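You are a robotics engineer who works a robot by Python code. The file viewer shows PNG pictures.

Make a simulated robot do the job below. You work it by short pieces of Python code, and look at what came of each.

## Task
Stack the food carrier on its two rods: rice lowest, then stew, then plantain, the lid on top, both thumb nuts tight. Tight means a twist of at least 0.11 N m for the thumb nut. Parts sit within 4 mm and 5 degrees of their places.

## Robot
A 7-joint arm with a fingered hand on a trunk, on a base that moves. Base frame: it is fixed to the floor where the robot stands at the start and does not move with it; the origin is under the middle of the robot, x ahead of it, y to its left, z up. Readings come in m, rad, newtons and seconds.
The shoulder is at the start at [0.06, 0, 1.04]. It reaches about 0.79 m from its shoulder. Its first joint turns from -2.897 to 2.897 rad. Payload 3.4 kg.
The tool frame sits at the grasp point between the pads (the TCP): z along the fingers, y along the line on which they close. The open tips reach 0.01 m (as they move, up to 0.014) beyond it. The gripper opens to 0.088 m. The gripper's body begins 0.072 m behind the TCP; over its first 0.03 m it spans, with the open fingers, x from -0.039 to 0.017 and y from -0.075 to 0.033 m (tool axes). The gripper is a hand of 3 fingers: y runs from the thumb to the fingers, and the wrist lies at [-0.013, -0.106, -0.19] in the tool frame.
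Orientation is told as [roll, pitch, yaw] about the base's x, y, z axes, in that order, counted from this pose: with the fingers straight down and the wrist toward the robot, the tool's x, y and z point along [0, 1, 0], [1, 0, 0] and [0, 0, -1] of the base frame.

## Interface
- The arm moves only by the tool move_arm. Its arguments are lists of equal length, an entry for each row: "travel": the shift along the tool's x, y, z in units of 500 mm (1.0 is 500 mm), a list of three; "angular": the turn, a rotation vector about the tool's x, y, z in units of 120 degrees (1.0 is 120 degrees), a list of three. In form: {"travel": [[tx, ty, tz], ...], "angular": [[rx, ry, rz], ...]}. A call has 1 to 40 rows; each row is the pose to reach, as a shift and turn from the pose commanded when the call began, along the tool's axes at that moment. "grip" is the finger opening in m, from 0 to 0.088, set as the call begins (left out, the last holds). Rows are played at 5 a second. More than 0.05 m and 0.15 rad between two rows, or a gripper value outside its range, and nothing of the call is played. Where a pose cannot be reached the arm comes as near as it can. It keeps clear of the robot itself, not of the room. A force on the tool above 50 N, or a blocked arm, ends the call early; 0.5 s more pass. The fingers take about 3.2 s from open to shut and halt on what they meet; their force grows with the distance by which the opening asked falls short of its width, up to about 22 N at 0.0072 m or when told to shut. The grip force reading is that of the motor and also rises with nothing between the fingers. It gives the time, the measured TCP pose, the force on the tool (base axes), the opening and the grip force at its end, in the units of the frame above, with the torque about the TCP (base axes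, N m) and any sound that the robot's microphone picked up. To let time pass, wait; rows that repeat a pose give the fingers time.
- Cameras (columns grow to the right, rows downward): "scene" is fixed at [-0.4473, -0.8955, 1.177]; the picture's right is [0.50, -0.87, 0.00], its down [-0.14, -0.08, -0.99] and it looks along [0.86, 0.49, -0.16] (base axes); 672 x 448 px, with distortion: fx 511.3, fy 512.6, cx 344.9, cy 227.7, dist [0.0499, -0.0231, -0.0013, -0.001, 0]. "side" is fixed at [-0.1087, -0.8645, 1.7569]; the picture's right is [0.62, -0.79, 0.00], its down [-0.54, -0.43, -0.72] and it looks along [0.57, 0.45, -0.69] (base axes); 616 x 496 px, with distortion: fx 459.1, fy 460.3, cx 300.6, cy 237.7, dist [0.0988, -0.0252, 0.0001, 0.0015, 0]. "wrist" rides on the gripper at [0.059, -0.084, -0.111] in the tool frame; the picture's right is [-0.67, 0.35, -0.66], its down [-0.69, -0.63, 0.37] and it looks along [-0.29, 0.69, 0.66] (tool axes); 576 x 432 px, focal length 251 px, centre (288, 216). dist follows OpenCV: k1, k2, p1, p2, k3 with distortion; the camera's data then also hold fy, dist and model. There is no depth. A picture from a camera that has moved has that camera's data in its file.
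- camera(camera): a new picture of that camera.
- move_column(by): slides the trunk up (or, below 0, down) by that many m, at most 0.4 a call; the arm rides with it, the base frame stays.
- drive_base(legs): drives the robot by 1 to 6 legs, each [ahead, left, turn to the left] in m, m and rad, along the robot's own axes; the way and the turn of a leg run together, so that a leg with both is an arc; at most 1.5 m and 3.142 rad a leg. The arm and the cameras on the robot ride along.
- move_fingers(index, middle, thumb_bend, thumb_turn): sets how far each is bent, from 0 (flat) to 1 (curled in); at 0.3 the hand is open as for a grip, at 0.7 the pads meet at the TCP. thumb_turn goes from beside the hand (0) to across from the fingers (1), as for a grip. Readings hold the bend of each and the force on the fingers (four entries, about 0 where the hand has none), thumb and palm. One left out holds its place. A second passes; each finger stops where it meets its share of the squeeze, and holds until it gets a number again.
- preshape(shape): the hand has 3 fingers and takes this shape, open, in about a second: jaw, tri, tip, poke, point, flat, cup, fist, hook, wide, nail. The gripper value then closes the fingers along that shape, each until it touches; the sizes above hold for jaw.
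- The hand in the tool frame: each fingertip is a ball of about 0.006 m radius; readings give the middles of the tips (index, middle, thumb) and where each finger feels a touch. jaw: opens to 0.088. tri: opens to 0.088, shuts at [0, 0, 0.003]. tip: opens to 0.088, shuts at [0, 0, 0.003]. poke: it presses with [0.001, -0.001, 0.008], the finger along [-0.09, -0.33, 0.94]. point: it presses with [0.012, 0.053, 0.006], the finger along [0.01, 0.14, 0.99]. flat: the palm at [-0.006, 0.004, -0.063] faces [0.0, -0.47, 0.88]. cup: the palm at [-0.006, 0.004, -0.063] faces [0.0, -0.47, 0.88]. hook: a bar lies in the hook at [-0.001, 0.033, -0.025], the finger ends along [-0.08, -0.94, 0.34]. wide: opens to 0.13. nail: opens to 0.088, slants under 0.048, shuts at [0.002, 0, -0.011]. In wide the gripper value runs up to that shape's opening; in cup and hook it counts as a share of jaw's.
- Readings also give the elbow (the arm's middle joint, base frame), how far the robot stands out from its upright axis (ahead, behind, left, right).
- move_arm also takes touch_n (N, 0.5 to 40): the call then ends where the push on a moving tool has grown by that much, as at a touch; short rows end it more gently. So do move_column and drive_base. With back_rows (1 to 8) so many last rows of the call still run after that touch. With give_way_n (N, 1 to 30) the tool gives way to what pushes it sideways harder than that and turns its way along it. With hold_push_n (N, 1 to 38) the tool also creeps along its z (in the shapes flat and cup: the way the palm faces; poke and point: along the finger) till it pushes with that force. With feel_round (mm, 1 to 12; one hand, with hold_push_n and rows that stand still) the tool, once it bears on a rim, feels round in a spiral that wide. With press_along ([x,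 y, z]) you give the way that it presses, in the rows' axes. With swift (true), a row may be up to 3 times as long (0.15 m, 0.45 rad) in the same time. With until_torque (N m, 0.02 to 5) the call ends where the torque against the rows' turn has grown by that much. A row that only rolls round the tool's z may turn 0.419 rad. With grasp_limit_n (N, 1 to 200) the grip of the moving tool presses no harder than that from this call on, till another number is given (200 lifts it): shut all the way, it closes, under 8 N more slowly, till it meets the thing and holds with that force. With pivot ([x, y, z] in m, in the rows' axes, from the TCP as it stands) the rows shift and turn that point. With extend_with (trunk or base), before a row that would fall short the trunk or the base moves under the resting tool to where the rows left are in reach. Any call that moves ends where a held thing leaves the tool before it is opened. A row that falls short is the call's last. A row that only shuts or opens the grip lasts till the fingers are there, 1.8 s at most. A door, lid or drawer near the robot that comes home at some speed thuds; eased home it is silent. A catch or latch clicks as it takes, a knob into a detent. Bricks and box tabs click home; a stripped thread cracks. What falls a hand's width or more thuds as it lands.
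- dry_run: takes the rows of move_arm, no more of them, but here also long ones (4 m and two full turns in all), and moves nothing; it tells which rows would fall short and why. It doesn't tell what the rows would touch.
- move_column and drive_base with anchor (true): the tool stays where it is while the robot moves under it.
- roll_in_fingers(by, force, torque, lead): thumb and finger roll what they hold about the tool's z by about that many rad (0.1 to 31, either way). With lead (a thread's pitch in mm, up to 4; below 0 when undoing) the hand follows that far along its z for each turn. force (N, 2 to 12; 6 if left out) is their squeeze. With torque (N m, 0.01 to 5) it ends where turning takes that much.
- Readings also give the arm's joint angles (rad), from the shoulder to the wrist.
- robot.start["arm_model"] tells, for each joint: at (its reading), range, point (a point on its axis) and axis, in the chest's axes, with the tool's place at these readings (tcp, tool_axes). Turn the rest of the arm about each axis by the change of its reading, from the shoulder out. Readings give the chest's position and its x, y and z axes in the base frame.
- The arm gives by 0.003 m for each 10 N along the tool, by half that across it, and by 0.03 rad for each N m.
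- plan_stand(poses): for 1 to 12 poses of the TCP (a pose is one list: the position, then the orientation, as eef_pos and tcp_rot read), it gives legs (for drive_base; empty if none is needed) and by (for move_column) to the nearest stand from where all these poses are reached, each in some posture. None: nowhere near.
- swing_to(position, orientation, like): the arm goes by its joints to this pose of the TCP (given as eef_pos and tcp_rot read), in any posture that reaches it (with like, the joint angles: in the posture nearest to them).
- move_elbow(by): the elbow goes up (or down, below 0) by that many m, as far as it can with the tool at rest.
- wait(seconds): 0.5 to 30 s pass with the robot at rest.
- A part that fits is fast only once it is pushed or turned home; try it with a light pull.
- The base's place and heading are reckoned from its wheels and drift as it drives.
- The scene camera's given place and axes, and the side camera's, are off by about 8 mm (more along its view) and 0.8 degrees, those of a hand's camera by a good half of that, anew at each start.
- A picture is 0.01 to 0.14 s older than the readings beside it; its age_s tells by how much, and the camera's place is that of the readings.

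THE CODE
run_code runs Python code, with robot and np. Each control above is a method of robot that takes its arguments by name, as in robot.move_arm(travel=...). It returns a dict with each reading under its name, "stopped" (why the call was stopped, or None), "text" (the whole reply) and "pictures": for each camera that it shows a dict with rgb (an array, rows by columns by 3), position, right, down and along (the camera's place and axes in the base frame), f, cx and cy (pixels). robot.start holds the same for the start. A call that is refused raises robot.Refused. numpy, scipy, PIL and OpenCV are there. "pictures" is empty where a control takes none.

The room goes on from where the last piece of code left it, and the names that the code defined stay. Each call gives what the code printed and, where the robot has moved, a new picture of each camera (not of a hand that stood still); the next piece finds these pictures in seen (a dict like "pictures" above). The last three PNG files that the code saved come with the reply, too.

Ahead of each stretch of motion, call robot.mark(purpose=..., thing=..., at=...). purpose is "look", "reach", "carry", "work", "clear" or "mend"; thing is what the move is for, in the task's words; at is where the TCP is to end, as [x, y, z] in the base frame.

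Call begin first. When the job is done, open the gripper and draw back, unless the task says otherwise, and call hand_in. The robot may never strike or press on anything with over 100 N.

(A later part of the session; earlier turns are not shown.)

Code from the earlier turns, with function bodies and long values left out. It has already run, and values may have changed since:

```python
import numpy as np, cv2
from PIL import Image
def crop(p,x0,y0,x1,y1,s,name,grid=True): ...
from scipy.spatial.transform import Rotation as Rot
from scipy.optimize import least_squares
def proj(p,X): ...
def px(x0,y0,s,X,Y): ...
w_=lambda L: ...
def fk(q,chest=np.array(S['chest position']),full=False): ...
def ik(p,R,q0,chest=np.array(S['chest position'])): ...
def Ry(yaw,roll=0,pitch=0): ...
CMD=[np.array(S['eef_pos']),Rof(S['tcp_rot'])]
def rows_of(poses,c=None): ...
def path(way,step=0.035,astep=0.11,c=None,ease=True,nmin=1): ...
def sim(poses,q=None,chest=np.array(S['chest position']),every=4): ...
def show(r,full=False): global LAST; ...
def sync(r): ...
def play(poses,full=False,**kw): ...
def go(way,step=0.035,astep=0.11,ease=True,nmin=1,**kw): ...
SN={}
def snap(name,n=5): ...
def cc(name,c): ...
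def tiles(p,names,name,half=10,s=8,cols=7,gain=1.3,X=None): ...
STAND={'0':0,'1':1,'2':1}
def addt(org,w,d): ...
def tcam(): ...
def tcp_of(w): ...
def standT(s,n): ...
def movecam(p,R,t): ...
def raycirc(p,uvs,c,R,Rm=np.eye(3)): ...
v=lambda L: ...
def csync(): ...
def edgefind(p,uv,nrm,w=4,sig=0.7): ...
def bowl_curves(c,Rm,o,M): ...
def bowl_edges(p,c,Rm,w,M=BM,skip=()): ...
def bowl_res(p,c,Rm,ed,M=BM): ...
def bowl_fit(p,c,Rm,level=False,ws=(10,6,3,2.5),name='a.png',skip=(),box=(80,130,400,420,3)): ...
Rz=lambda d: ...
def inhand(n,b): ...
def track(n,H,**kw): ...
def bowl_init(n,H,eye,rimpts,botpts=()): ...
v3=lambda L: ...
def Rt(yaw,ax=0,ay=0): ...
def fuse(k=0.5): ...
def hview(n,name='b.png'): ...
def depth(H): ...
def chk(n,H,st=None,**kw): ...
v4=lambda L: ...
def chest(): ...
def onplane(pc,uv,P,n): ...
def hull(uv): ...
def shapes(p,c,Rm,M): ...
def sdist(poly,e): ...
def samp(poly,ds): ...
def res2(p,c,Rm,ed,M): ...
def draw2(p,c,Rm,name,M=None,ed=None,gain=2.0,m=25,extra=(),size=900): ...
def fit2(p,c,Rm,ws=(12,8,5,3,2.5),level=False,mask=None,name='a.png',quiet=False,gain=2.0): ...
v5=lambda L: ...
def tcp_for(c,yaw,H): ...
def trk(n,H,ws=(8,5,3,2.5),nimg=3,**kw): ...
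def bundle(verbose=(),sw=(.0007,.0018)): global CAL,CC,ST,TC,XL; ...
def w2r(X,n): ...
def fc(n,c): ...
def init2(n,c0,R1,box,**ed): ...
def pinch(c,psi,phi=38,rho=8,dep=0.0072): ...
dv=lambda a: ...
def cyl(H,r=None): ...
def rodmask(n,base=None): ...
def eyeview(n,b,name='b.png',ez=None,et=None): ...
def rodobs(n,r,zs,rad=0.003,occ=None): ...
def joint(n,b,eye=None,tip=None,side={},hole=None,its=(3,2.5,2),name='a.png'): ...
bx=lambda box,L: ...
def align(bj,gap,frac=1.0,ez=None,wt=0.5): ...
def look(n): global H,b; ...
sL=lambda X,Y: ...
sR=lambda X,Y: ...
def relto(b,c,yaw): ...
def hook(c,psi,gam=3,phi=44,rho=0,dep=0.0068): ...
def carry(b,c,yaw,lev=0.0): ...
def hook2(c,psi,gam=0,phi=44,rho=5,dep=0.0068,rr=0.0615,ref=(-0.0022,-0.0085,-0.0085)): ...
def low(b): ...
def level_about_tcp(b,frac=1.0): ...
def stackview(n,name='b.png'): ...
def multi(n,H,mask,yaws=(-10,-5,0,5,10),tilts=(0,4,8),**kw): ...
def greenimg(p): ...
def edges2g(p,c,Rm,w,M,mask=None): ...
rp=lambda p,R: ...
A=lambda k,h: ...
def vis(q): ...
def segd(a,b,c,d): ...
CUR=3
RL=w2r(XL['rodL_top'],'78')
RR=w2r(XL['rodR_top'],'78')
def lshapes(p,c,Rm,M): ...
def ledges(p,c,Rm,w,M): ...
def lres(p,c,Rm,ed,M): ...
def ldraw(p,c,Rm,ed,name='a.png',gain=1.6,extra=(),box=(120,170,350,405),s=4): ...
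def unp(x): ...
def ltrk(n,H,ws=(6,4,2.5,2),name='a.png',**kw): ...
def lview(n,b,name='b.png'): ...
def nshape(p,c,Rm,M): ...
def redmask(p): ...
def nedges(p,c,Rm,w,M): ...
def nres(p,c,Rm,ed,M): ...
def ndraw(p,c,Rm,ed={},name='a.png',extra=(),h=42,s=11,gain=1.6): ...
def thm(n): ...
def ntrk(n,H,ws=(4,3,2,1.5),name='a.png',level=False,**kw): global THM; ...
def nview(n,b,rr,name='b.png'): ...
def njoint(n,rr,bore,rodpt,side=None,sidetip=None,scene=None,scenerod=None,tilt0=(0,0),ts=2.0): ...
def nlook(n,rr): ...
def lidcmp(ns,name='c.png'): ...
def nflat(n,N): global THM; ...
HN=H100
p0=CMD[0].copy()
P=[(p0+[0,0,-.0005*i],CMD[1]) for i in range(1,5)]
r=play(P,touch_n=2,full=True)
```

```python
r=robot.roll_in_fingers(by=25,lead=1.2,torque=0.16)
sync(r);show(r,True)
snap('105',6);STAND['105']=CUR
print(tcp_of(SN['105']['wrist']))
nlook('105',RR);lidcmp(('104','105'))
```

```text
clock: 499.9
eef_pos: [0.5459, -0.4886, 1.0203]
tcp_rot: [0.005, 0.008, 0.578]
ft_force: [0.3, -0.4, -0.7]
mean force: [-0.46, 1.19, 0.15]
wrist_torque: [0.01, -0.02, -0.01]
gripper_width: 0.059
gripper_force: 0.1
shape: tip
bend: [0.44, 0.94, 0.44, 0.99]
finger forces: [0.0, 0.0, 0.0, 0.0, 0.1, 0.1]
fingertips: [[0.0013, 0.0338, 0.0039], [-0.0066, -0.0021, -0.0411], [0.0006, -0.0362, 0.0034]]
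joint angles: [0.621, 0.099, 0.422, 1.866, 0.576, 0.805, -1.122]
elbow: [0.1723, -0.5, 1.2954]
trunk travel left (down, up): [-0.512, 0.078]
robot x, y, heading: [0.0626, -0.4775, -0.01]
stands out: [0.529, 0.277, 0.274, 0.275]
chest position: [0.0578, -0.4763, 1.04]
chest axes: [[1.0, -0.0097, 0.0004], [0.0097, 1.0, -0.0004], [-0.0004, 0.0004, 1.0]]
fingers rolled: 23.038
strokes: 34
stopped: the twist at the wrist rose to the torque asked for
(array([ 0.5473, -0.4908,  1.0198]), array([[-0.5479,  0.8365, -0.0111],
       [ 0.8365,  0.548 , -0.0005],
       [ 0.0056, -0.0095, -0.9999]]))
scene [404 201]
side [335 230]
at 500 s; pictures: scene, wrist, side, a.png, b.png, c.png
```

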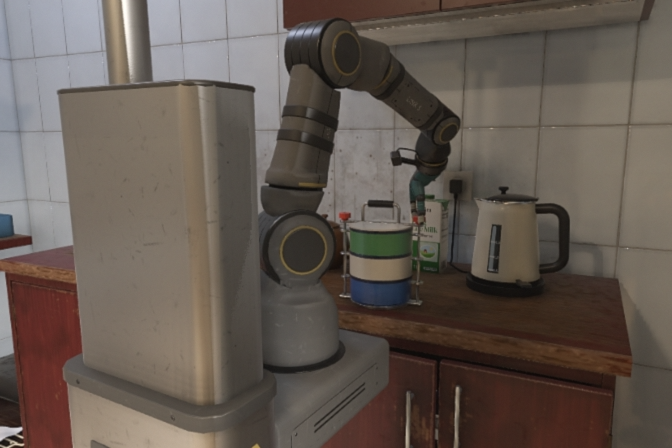

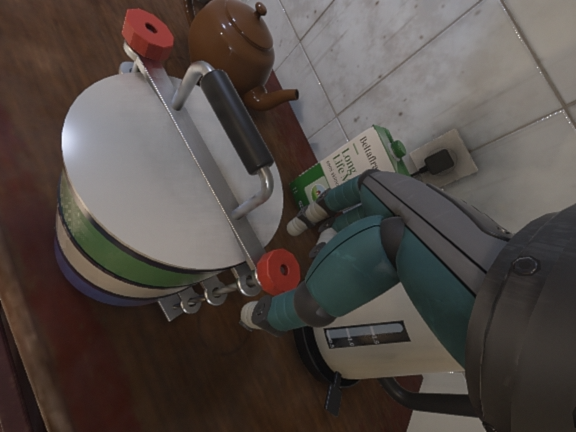

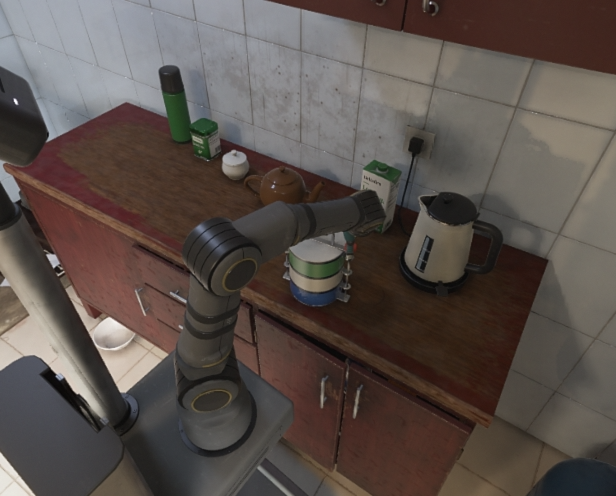

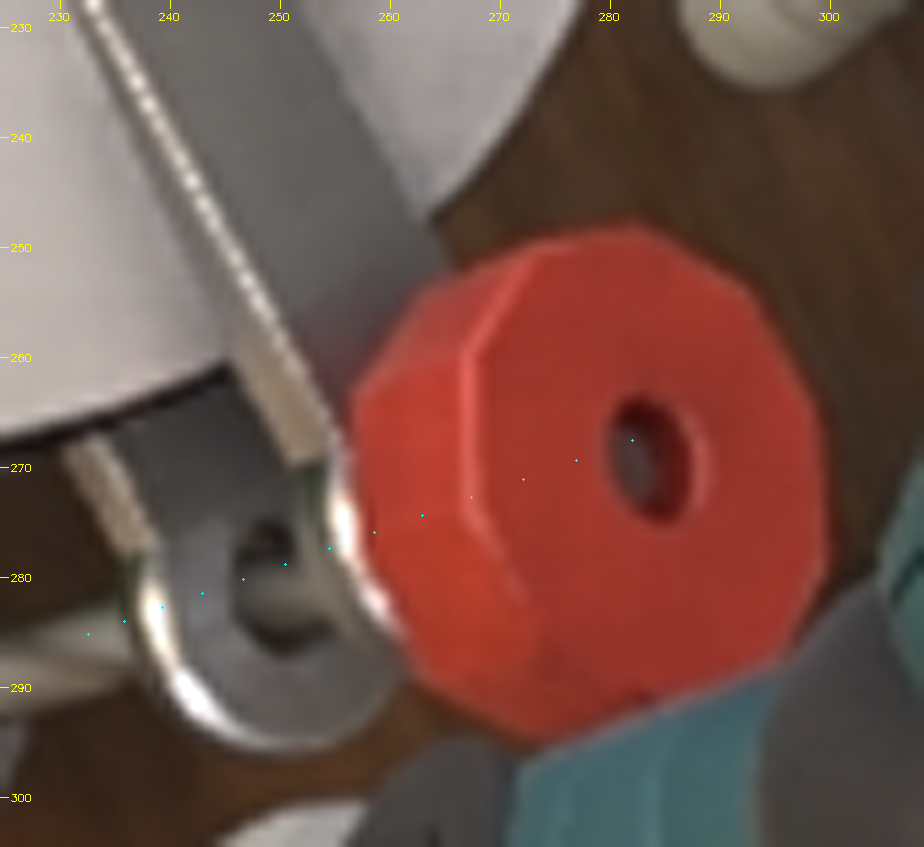

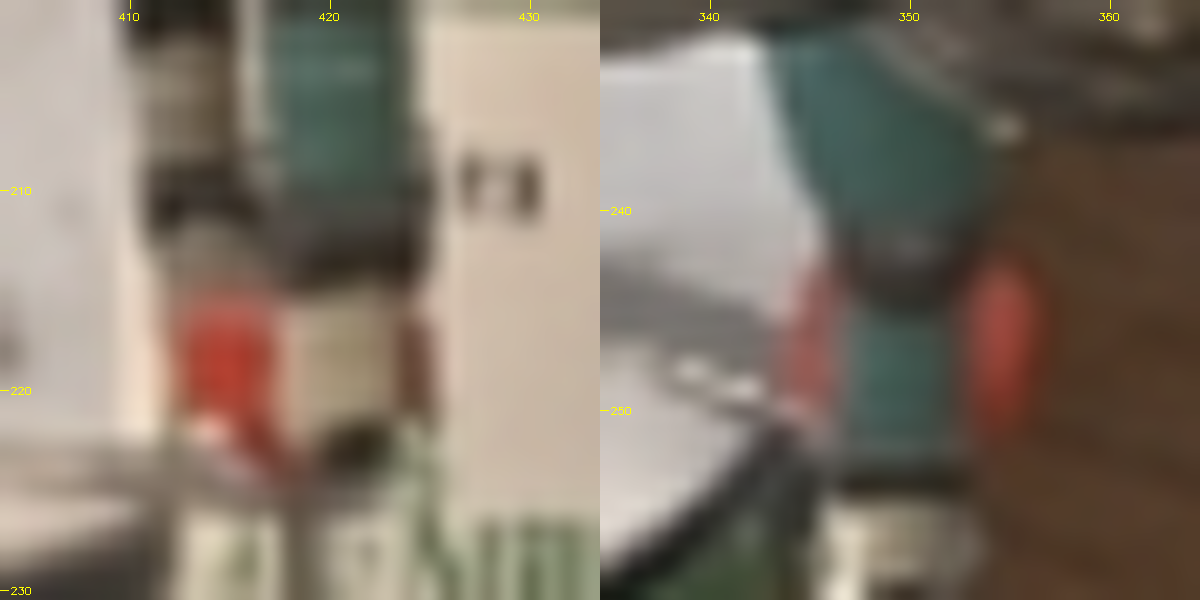

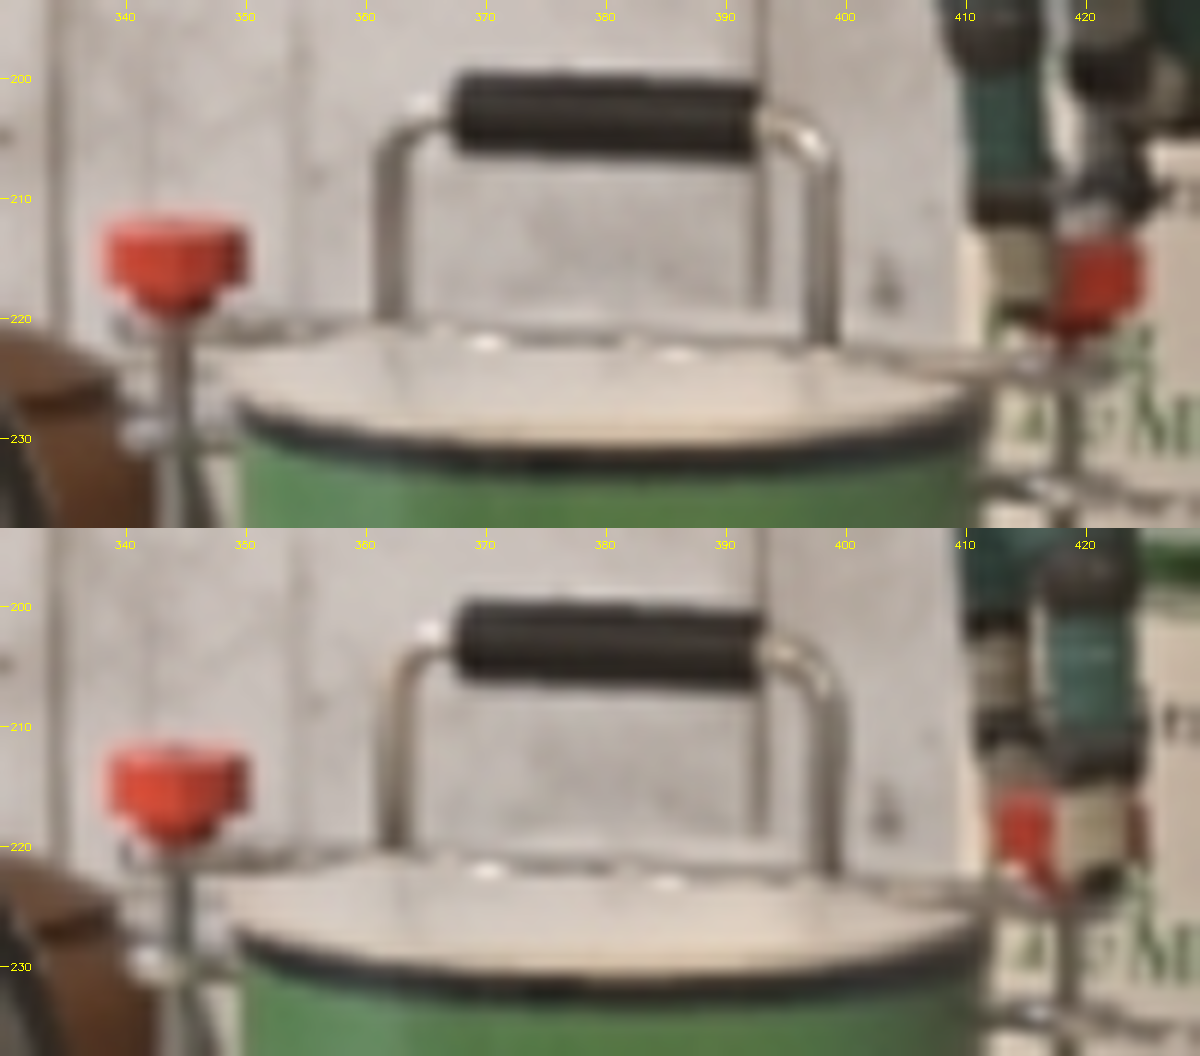

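```python
ims=[]
for k,rr in (('95',RL),('97',RL),('105',RR)):
    w=cc(k,'wrist');u=proj(w,rr).round().astype(int)
    ims.append(crop(np.clip(w['rgb']*2.2,0,255),u[0]-12,u[1]-12,u[0]+12,u[1]+12,18,None))
Image.fromarray(np.hstack(ims)).save('a.png')
Image.fromarray(np.hstack([crop(np.clip(SN[k]['scene']['rgb']*1.6,0,255),330,194,432,314,7,None) for k in ('104','105')])).save('b.png')
d=np.abs(SN['104']['scene']['rgb'].astype(float)-SN['105']['scene']['rgb'])*4
d2=np.abs(SN['104']['side']['rgb'].astype(float)-SN['105']['side']['rgb'])*4
Image.fromarray(np.clip(np.hstack([d,d2[:448]]),0,255).astype(np.uint8)).save('c.png')
for k in ('94','95','96','97'): print(k,SN[k]['r']['text'][-200:],SN[k]['r']['tcp_rot'],'\n')
```

```text
94 tands out: [0.494, 0.277, 0.274, 0.275]
chest position: [0.0579, -0.4762, 1.0395]
chest axes: [[1.0, -0.0096, 0.0006], [0.0096, 1.0, -0.0009], [-0.0005, 0.0009, 1.0]]
fingers rolled: 7.051
strokes: 12 [0.003, 0.0, 0.006] 

95 579, -0.4762, 1.0395]
chest axes: [[1.0, -0.0097, 0.0006], [0.0097, 1.0, -0.001], [-0.0005, 0.001, 1.0]]
fingers rolled: 16.458
strokes: 25
stopped: the twist at the wrist rose to the torque asked for [0.001, -0.001, -0.104] 

96 0.01]
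stands out: [0.586, 0.277, 0.274, 0.275]
chest position: [0.0584, -0.4766, 1.0395]
chest axes: [[1.0, -0.0097, 0.0], [0.0097, 1.0, -0.0006], [0.0, 0.0006, 1.0]]
fingers rolled: -2.409
strokes: 2 [-0.001, 0.0, 2.3] 

97 tands out: [0.529, 0.277, 0.274, 0.275]
chest position: [0.0593, -0.4766, 1.0394]
chest axes: [[1.0, -0.0097, 0.0002], [0.0097, 1.0, -0.0005], [-0.0002, 0.0005, 1.0]]
fingers rolled: -2.601
strokes: 3 [0.0, 0.0, 1.755]
at 500 s; pictures: a.png, b.png, c.png
```

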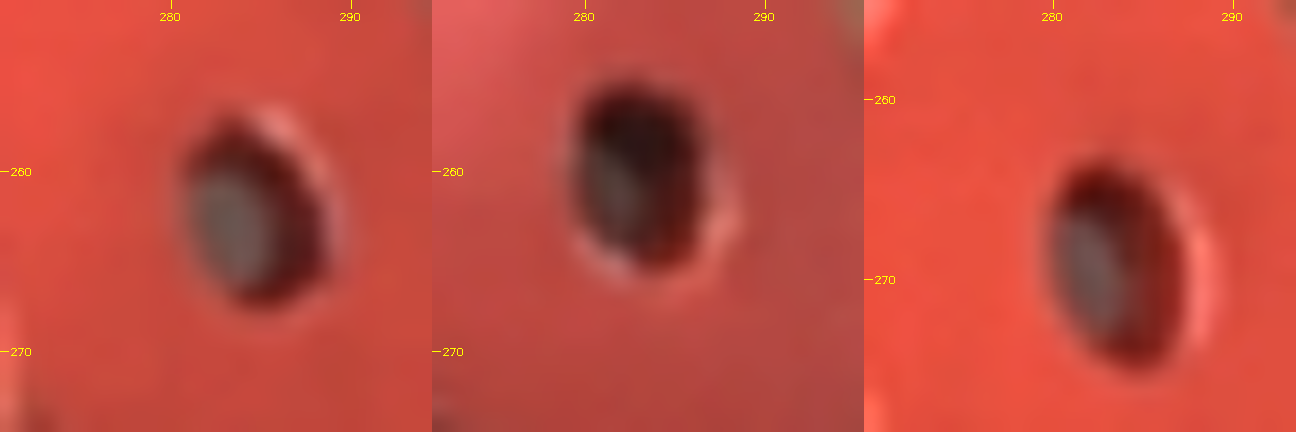

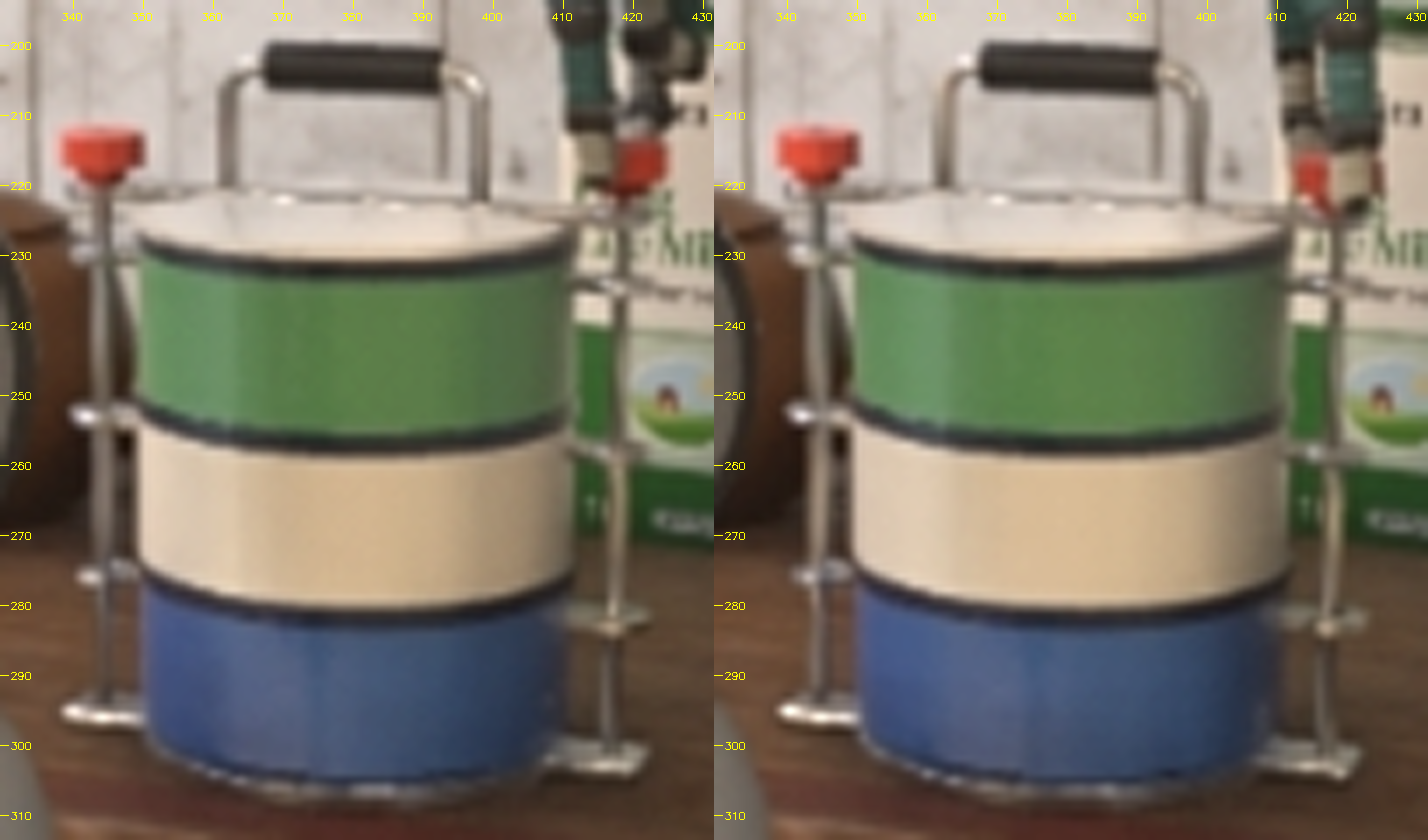

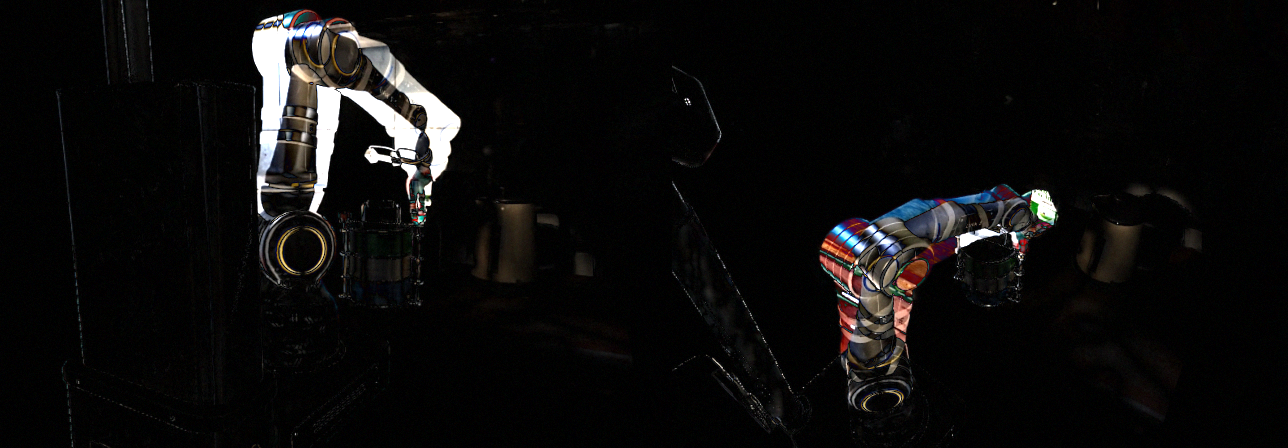

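```python
w=cc('105','wrist')
def ray_z(w,u,z):
    s=least_squares(lambda x:proj(w,np.r_[x,z])-u,RR[:2],x_scale=.001);return np.r_[s.x,z]
# reference: nut top height from the held state
p4,R4=tcp_of(SN['104']['wrist']);N4=p4+R4@HN[0];print('held top',N4,ray_z(cc('104','wrist'),np.array(px(225,228,11,659,369)),N4[2]))
for z in (1.0205,1.0215,1.0225):
    N=ray_z(w,np.array(px(225,228,11,651,460)),z);print(N,(inhand('105',(N,np.eye(3)))[0]*1000).round(1))
N=ray_z(w,np.array(px(225,228,11,651,460)),1.0215)
bR=nflat('105',N)
c=robot.camera(camera='side');print([k for k in c.keys()]);print(c['text'])
```

```text
held top [ 0.5455 -0.4917  1.0265] [ 0.5458 -0.4916  1.0265]
[ 0.5454 -0.4948  1.0205] [-2.3 -3.7 -0.6]
[ 0.5445 -0.4947  1.0215] [-1.7 -4.4 -1.6]
[ 0.5436 -0.4946  1.0225] [-1.2 -5.2 -2.6]
[ 0.5446 -0.4947] -11.202946954539751 6.889420697273537 142
[ 0.5446 -0.4947] 18.7969849131016 6.902942294649563 142
[ 0.5446 -0.4947] 18.7968695348648 6.926138917480615 142
   box [234 230] 11
['stopped', 'text', 'taken', 'pictures']
taken
at 500 s; pictures: a.png
```

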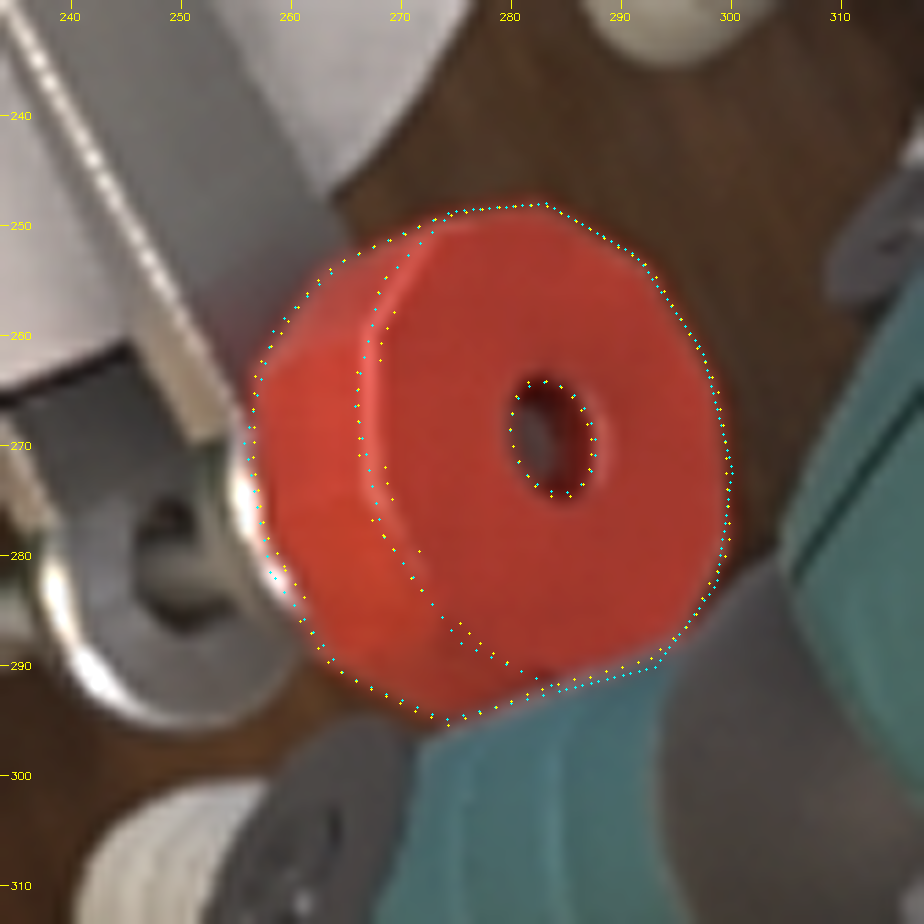

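```python
for q in ((545,205),(425,220),(368,335),(370,490),(660,265),(725,540)):
    v=ray_z(w,np.array(px(234,230,11,*q)),1.0215)-bR[0];print(np.degrees(np.arctan2(v[1],v[0]))%30,np.linalg.norm(v))
p5,R5=tcp_of(SN['105']['wrist'])
print(CMD[0],p5)
off=np.array([-.0019,-.0043,-.0002])
T=(CMD[0]+CMD[1]@off,Rt(21))
print(T[0])
print(robot.dry_run(**rows_of(path([T],step=.003,astep=.07)))['text'])
```

```text
4.067099126741098 0.013431232411250636
12.788004254375238 0.013911302375807583
17.692907799167955 0.013166145580594263
23.81180167478439 0.013340527669375126
26.727050469180778 0.014383198797379997
15.603601116192031 0.013305332192388235
[ 0.5459 -0.4886  1.0203] [ 0.5473 -0.4908  1.0198]
[ 0.5433 -0.4925  1.0205]
every row is in reach
fingertips at the last pose, as now bent (base frame): [[0.576, -0.48, 1.016], [0.544, -0.501, 1.061], [0.511, -0.506, 1.017]]
at 500 s; pictures: scene, wrist, side
```

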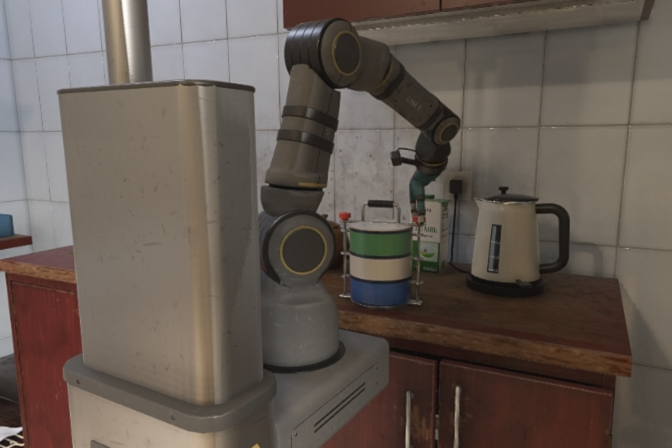

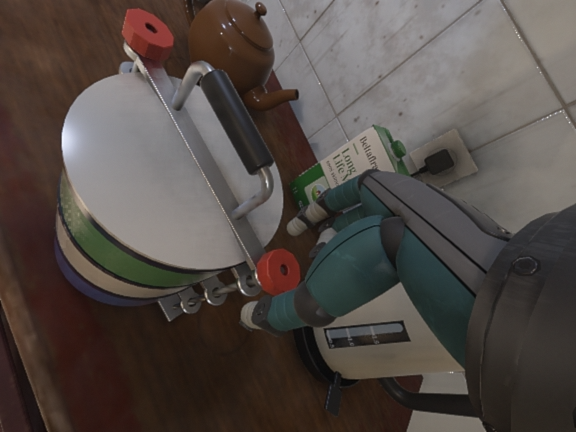

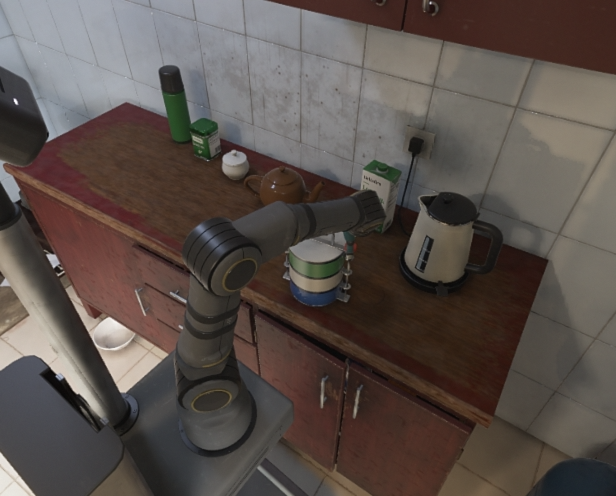

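```python
for q in ((545,205),(425,220),(368,335),(370,490),(660,265),(725,540)):
    v=ray_z(w,np.array(px(234,230,11,*q)),1.0215)-bR[0];a=np.degrees(np.arctan2(v[1],v[0]));print(a,a%36)
def topview(n,N,half=.022,S=440,g=1.8):
    w=cc(n,'wrist');t=np.linspace(half,-half,S);X,Y=np.meshgrid(t,t,indexing='ij')
    U=proj(w,N+np.c_[X.ravel(),Y.ravel(),0*X.ravel()]).reshape(S,S,2).astype(np.float32)
    im=np.clip(cv2.remap(w['rgb'].astype(np.float32),U[...,0],U[...,1],cv2.INTER_CUBIC)*g,0,255).astype(np.uint8)
    for a in range(0,360,10):
        d=np.array([-np.sin(np.radians(a)),-np.cos(np.radians(a))]);k=S/2/half
        cv2.line(im,tuple((S/2+d*k*.0155).astype(int).tolist()),tuple((S/2+d*k*(.018 if a%30==0 else .0165)).astype(int).tolist()),(255,255,0),1)
        if a%30==0: cv2.putText(im,str(a),tuple((S/2+d*k*.02-[10,-4]).astype(int).tolist()),0,.35,(255,255,0),1)
    return im
Image.fromarray(topview('105',bR[0],S=700)).save('a.png')
```

```text
64.0670991267411 28.0670991267411
102.78800425437524 30.788004254375238
137.69290779916795 29.692907799167955
173.8118016747844 29.81180167478439
26.727050469180778 26.727050469180778
-44.39639888380797 27.60360111619203
at 500 s; pictures: a.png
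```

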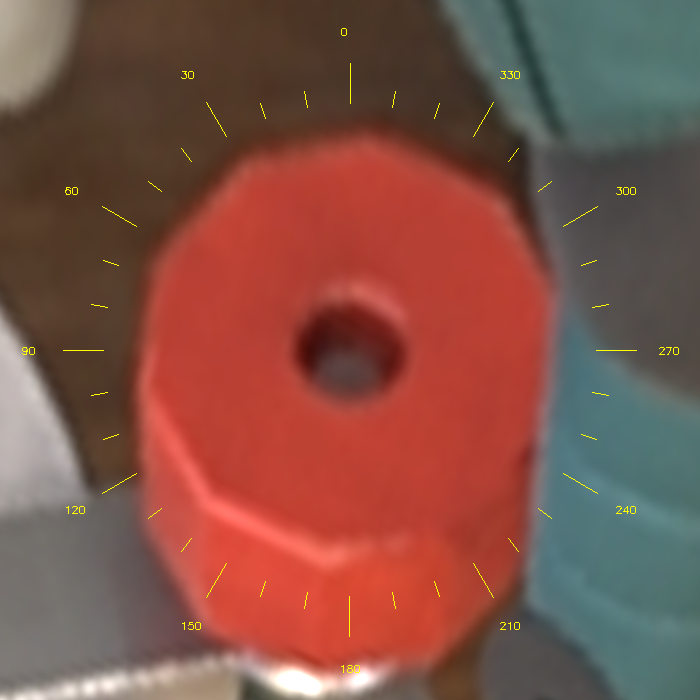

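```python
T=(np.array([.5436,-.4932,1.0200]),Rt(12))
robot.mark(purpose='work',thing='thumb nut',at=T[0].tolist())
r=go([T],step=.003,astep=.1,grip=0.036)
snap('106',6);STAND['106']=CUR
print(tcp_of(SN['106']['wrist'])[0])
b6=nflat('106',bR[0]);print((inhand('106',b6)[0]*1000).round(1),r['fingertips'])
Image.fromarray(topview('106',b6[0],S=700)).save('b.png')
```

```text
t 501.8 stop None pos [0.5444, -0.4938, 1.02] rot [ 0.06  0.11 12.2 ] F [-0.2, 0.0, -0.3] T [0.01, -0.01, 0.02] w 0.0357 0.0 ff [0.0, 0.0, 0.0, 0.1, 0.0, 0.1]
   cmd [ 0.5436 -0.4932  1.02  ] [ 0.  0. 12.] q [0.576, -0.014, 0.422, 1.986, 0.415, 0.6, -0.649]
[ 0.5454 -0.4946  1.0215]
[ 0.5466 -0.4949] -4.297076627610474 5.711551320992705 120
[ 0.5466 -0.4949] -5.7699756122054335 5.531977070588937 119
[ 0.5466 -0.4949] 26.96025793627954 5.658046237357842 119
   box [234 223] 11
[-0.6  1.1 -0. ] [[-0.0001, 0.0232, 0.0029], [-0.0075, -0.0032, -0.0394], [-0.0003, -0.0238, 0.0016]]
at 502 s; pictures: scene, wrist, side, a.png, b.png
```

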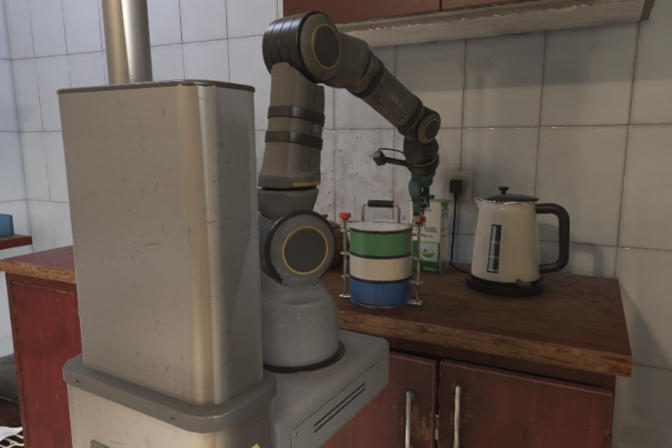

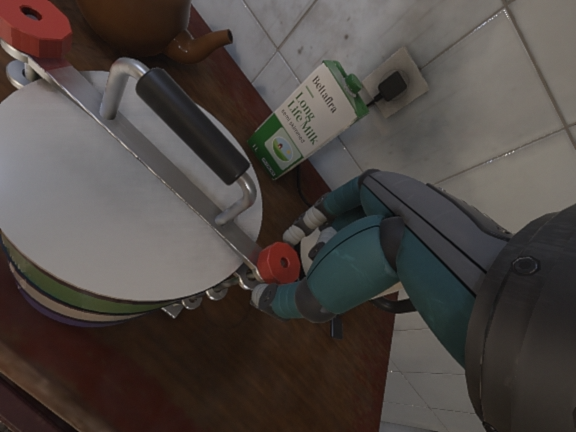

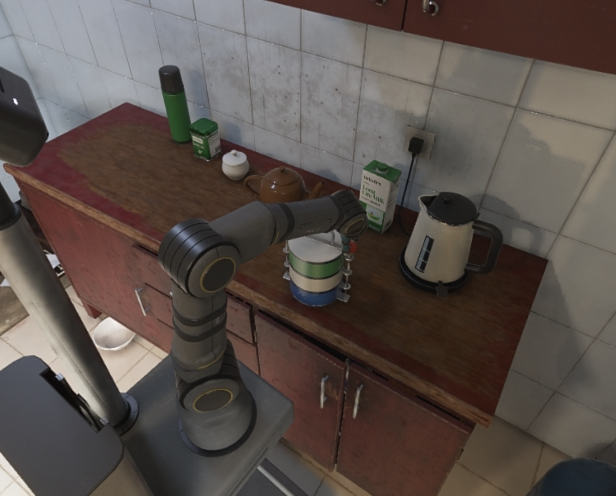

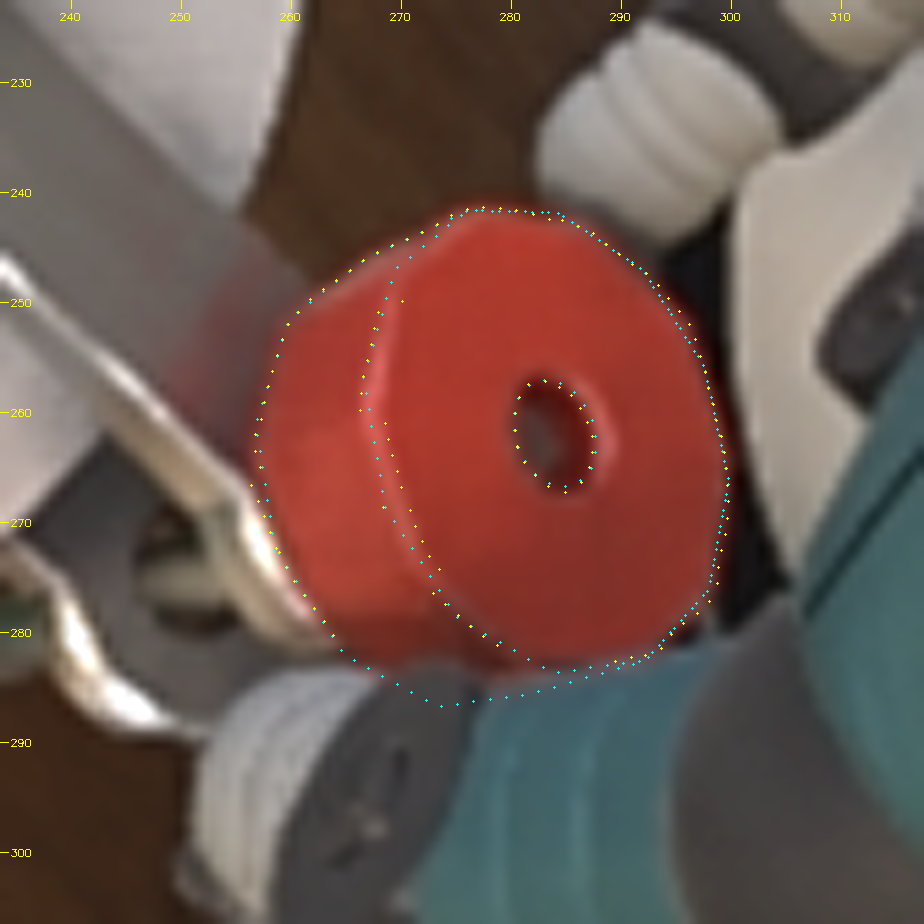

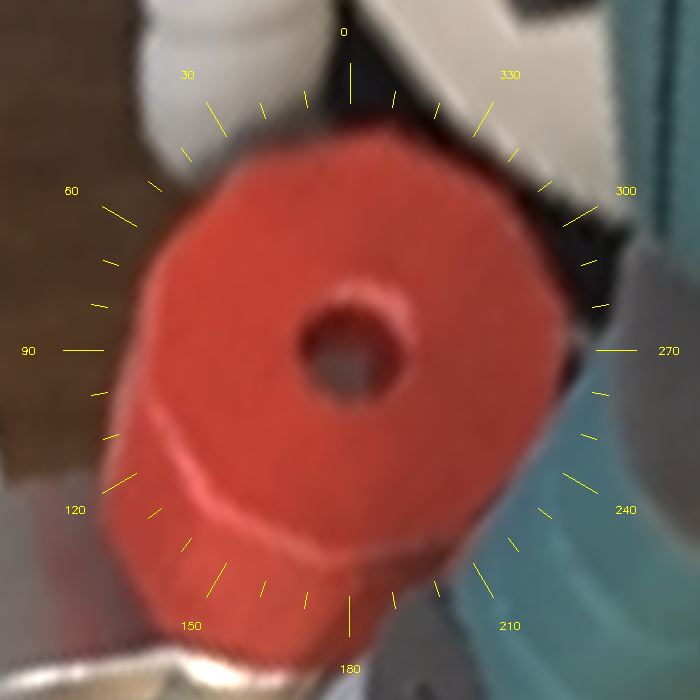

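```python
r=play([tuple(CMD)],grip=0.0,grasp_limit_n=16)
print(r['fingertips'],r.get('touch'))
snap('107',4);STAND['107']=CUR
def twist(n,da,ut):
    p,R=CMD[0].copy(),CMD[1].copy()
    P=[(p,R@Rot.from_rotvec([0,0,da*i]).as_matrix()) for i in range(1,n+1)]
    return play(P,until_torque=ut,full=True)
if not r['stopped'] and np.linalg.norm(r['ft_force'])<5:
    r=twist(24,.015,.15)
    snap('108',6);STAND['108']=CUR
    Image.fromarray(np.hstack([topview(k,nflat(k,bR[0])[0],S=600) for k in ('107','108')])).save('b.png')
```

```text
t 503.5 stop None pos [0.5443, -0.4941, 1.0198] rot [ 0.06  0.11 12.09] F [-0.9, -0.8, -0.5] T [-0.01, -0.01, -0.01] w 0.02 15.7 ff [13.5, 0.0, 0.0, 0.0, 14.1, 0.0]
   cmd [ 0.5436 -0.4932  1.02  ] [ 0.  0. 12.] q [0.576, -0.014, 0.422, 1.986, 0.415, 0.599, -0.649]
[[0.0015, 0.0149, 0.0034], [-0.0076, -0.0031, -0.0456], [0.0003, -0.0174, 0.0022]] [[0.0008, 0.0118, 0.003], None, [-0.0002, -0.0125, 0.0018]]
clock: 507.6
eef_pos: [0.5452, -0.496, 1.0211]
tcp_rot: [-0.002, -0.005, 0.049]
ft_force: [-0.4, 0.1, 0.1]
wrist_torque: [0.0, 0.02, 0.13]
gripper_width: 0.0196
gripper_force: 16.0
shape: tip
bend: [0.62, 1.0, 0.6, 1.0]
finger forces: [15.6, 0.0, 0.0, 0.0, 16.5, 0.0]
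fingertips: [[0.0018, 0.0156, 0.0037], [-0.0066, -0.0019, -0.0487], [0.0003, -0.0174, 0.0022]]
touch: [[0.0023, 0.0118, 0.0029], -, [0.0007, -0.0134, 0.0014]]
joint angles: [0.564, -0.045, 0.452, 2.019, 0.237, 0.531, -0.33]
elbow: [0.1418, -0.4749, 1.2991]
joints allow a turn about the tool's z of: [0.0, -2.269]
trunk travel left (down, up): [-0.512, 0.078]
robot x, y, heading: [0.0626, -0.4775, -0.01]
stands out: [0.522, 0.277, 0.274, 0.275]
chest position: [0.0576, -0.4761, 1.04]
chest axes: [[1.0, -0.0097, 0.0006], [0.0097, 1.0, -0.0005], [-0.0005, 0.0005, 1.0]]
stopped in row 13: the torque grew by the amount asked; the commanded pose is now the measured one
[ 0.5463 -0.4948] -7.228194259574302 4.315685662506487 96
[ 0.5463 -0.4948] -8.04893693380485 4.2458995718729415 96
[ 0.5462 -0.4948] 25.23474520592274 4.114035231921254 95
   box [234 223] 11
[ 0.5447 -0.4943] -7.290613332814099 5.994634792173166 94
[ 0.5447 -0.4943] 23.376794819690552 5.821717315149165 94
[ 0.5448 -0.4943] 20.729424485321726 5.969285037682287 95
   box [233 222] 11
at 508 s; pictures: scene, wrist, side, a.png, b.png
```

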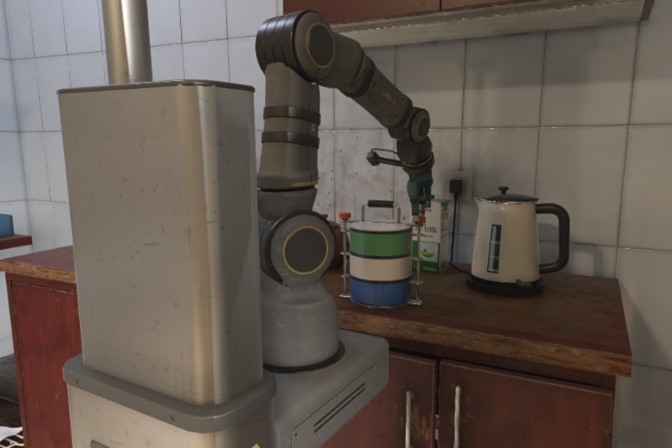

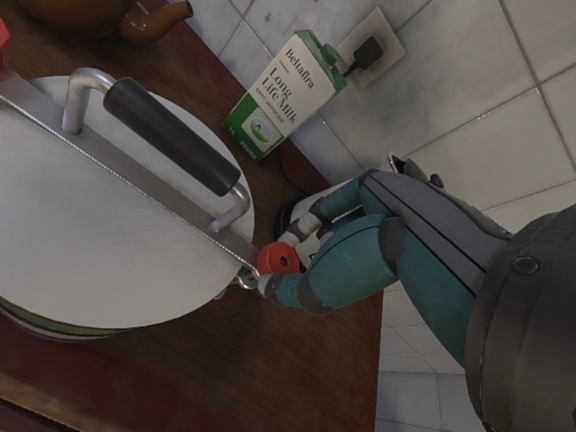

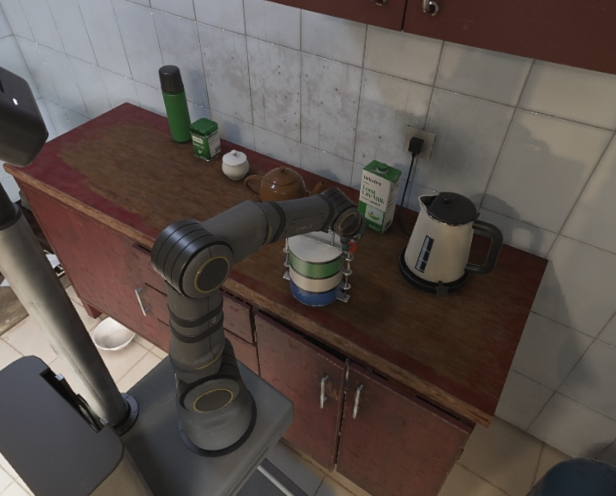

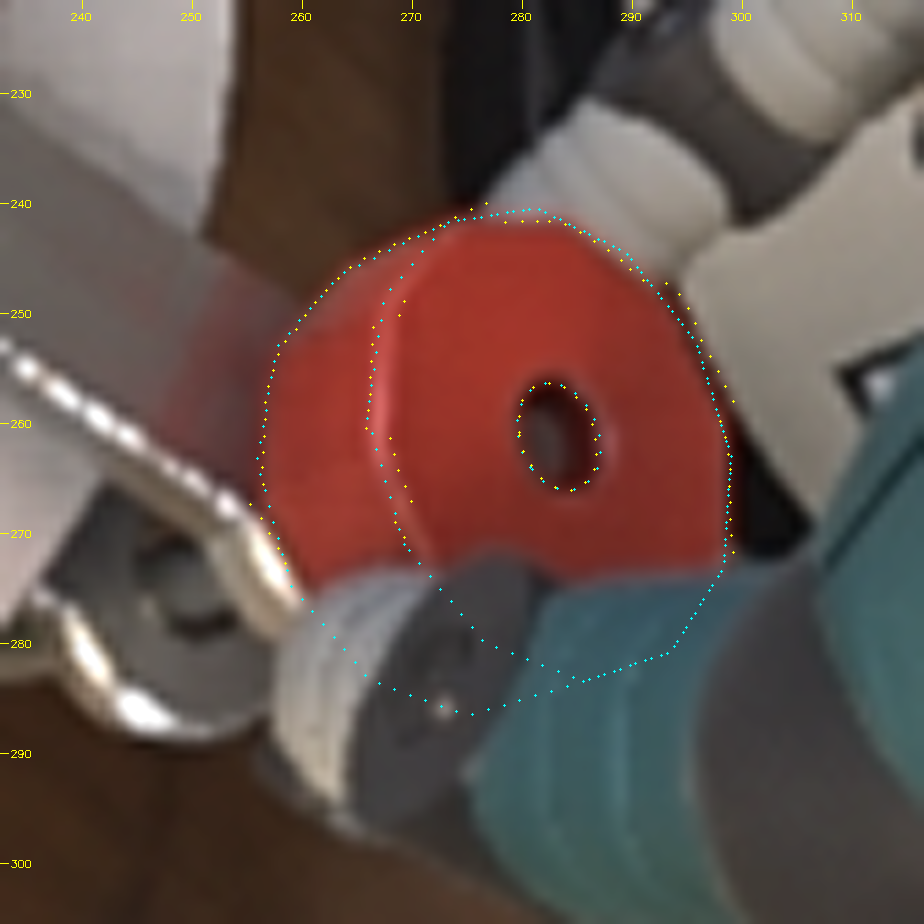

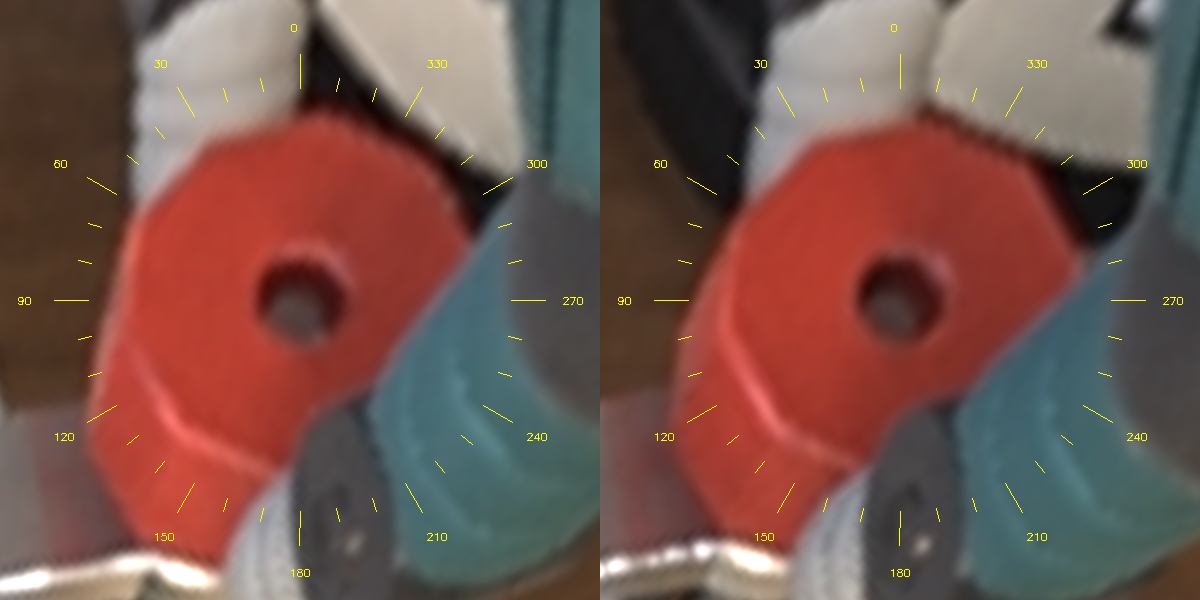

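```python
ts=[]
for i in range(3):
    r=robot.wait(seconds=0.5);ts.append(r['wrist_torque']);print(r['wrist_torque'],r['ft_force'],r.get('mean force'))
show(r)
```

```text
[-0.05, -0.01, 0.2] [0.2, 0.5, -0.4] [-0.8, 0.29, 0.14]
[0.02, 0.02, 0.19] [-1.4, 0.7, 0.8] [-1.21, 0.98, 0.12]
[0.0, -0.01, 0.2] [-0.4, 0.7, -0.7] [-1.22, 0.22, 0.33]
t 509.2 stop None pos [0.5452, -0.4959, 1.0211] rot [-0.11 -0.29  3.09] F [-0.4, 0.7, -0.7] T [0.0, -0.01, 0.2] w 0.019 16.3 ff [16.5, 0.1, 0.1, 0.0, 17.0, 0.1]
   cmd [ 0.5452 -0.496   1.0211] [-0.11 -0.29  2.81] q [0.564, -0.045, 0.45, 2.018, 0.239, 0.532, -0.335]
at 509 s; pictures: scene, wrist, side
```

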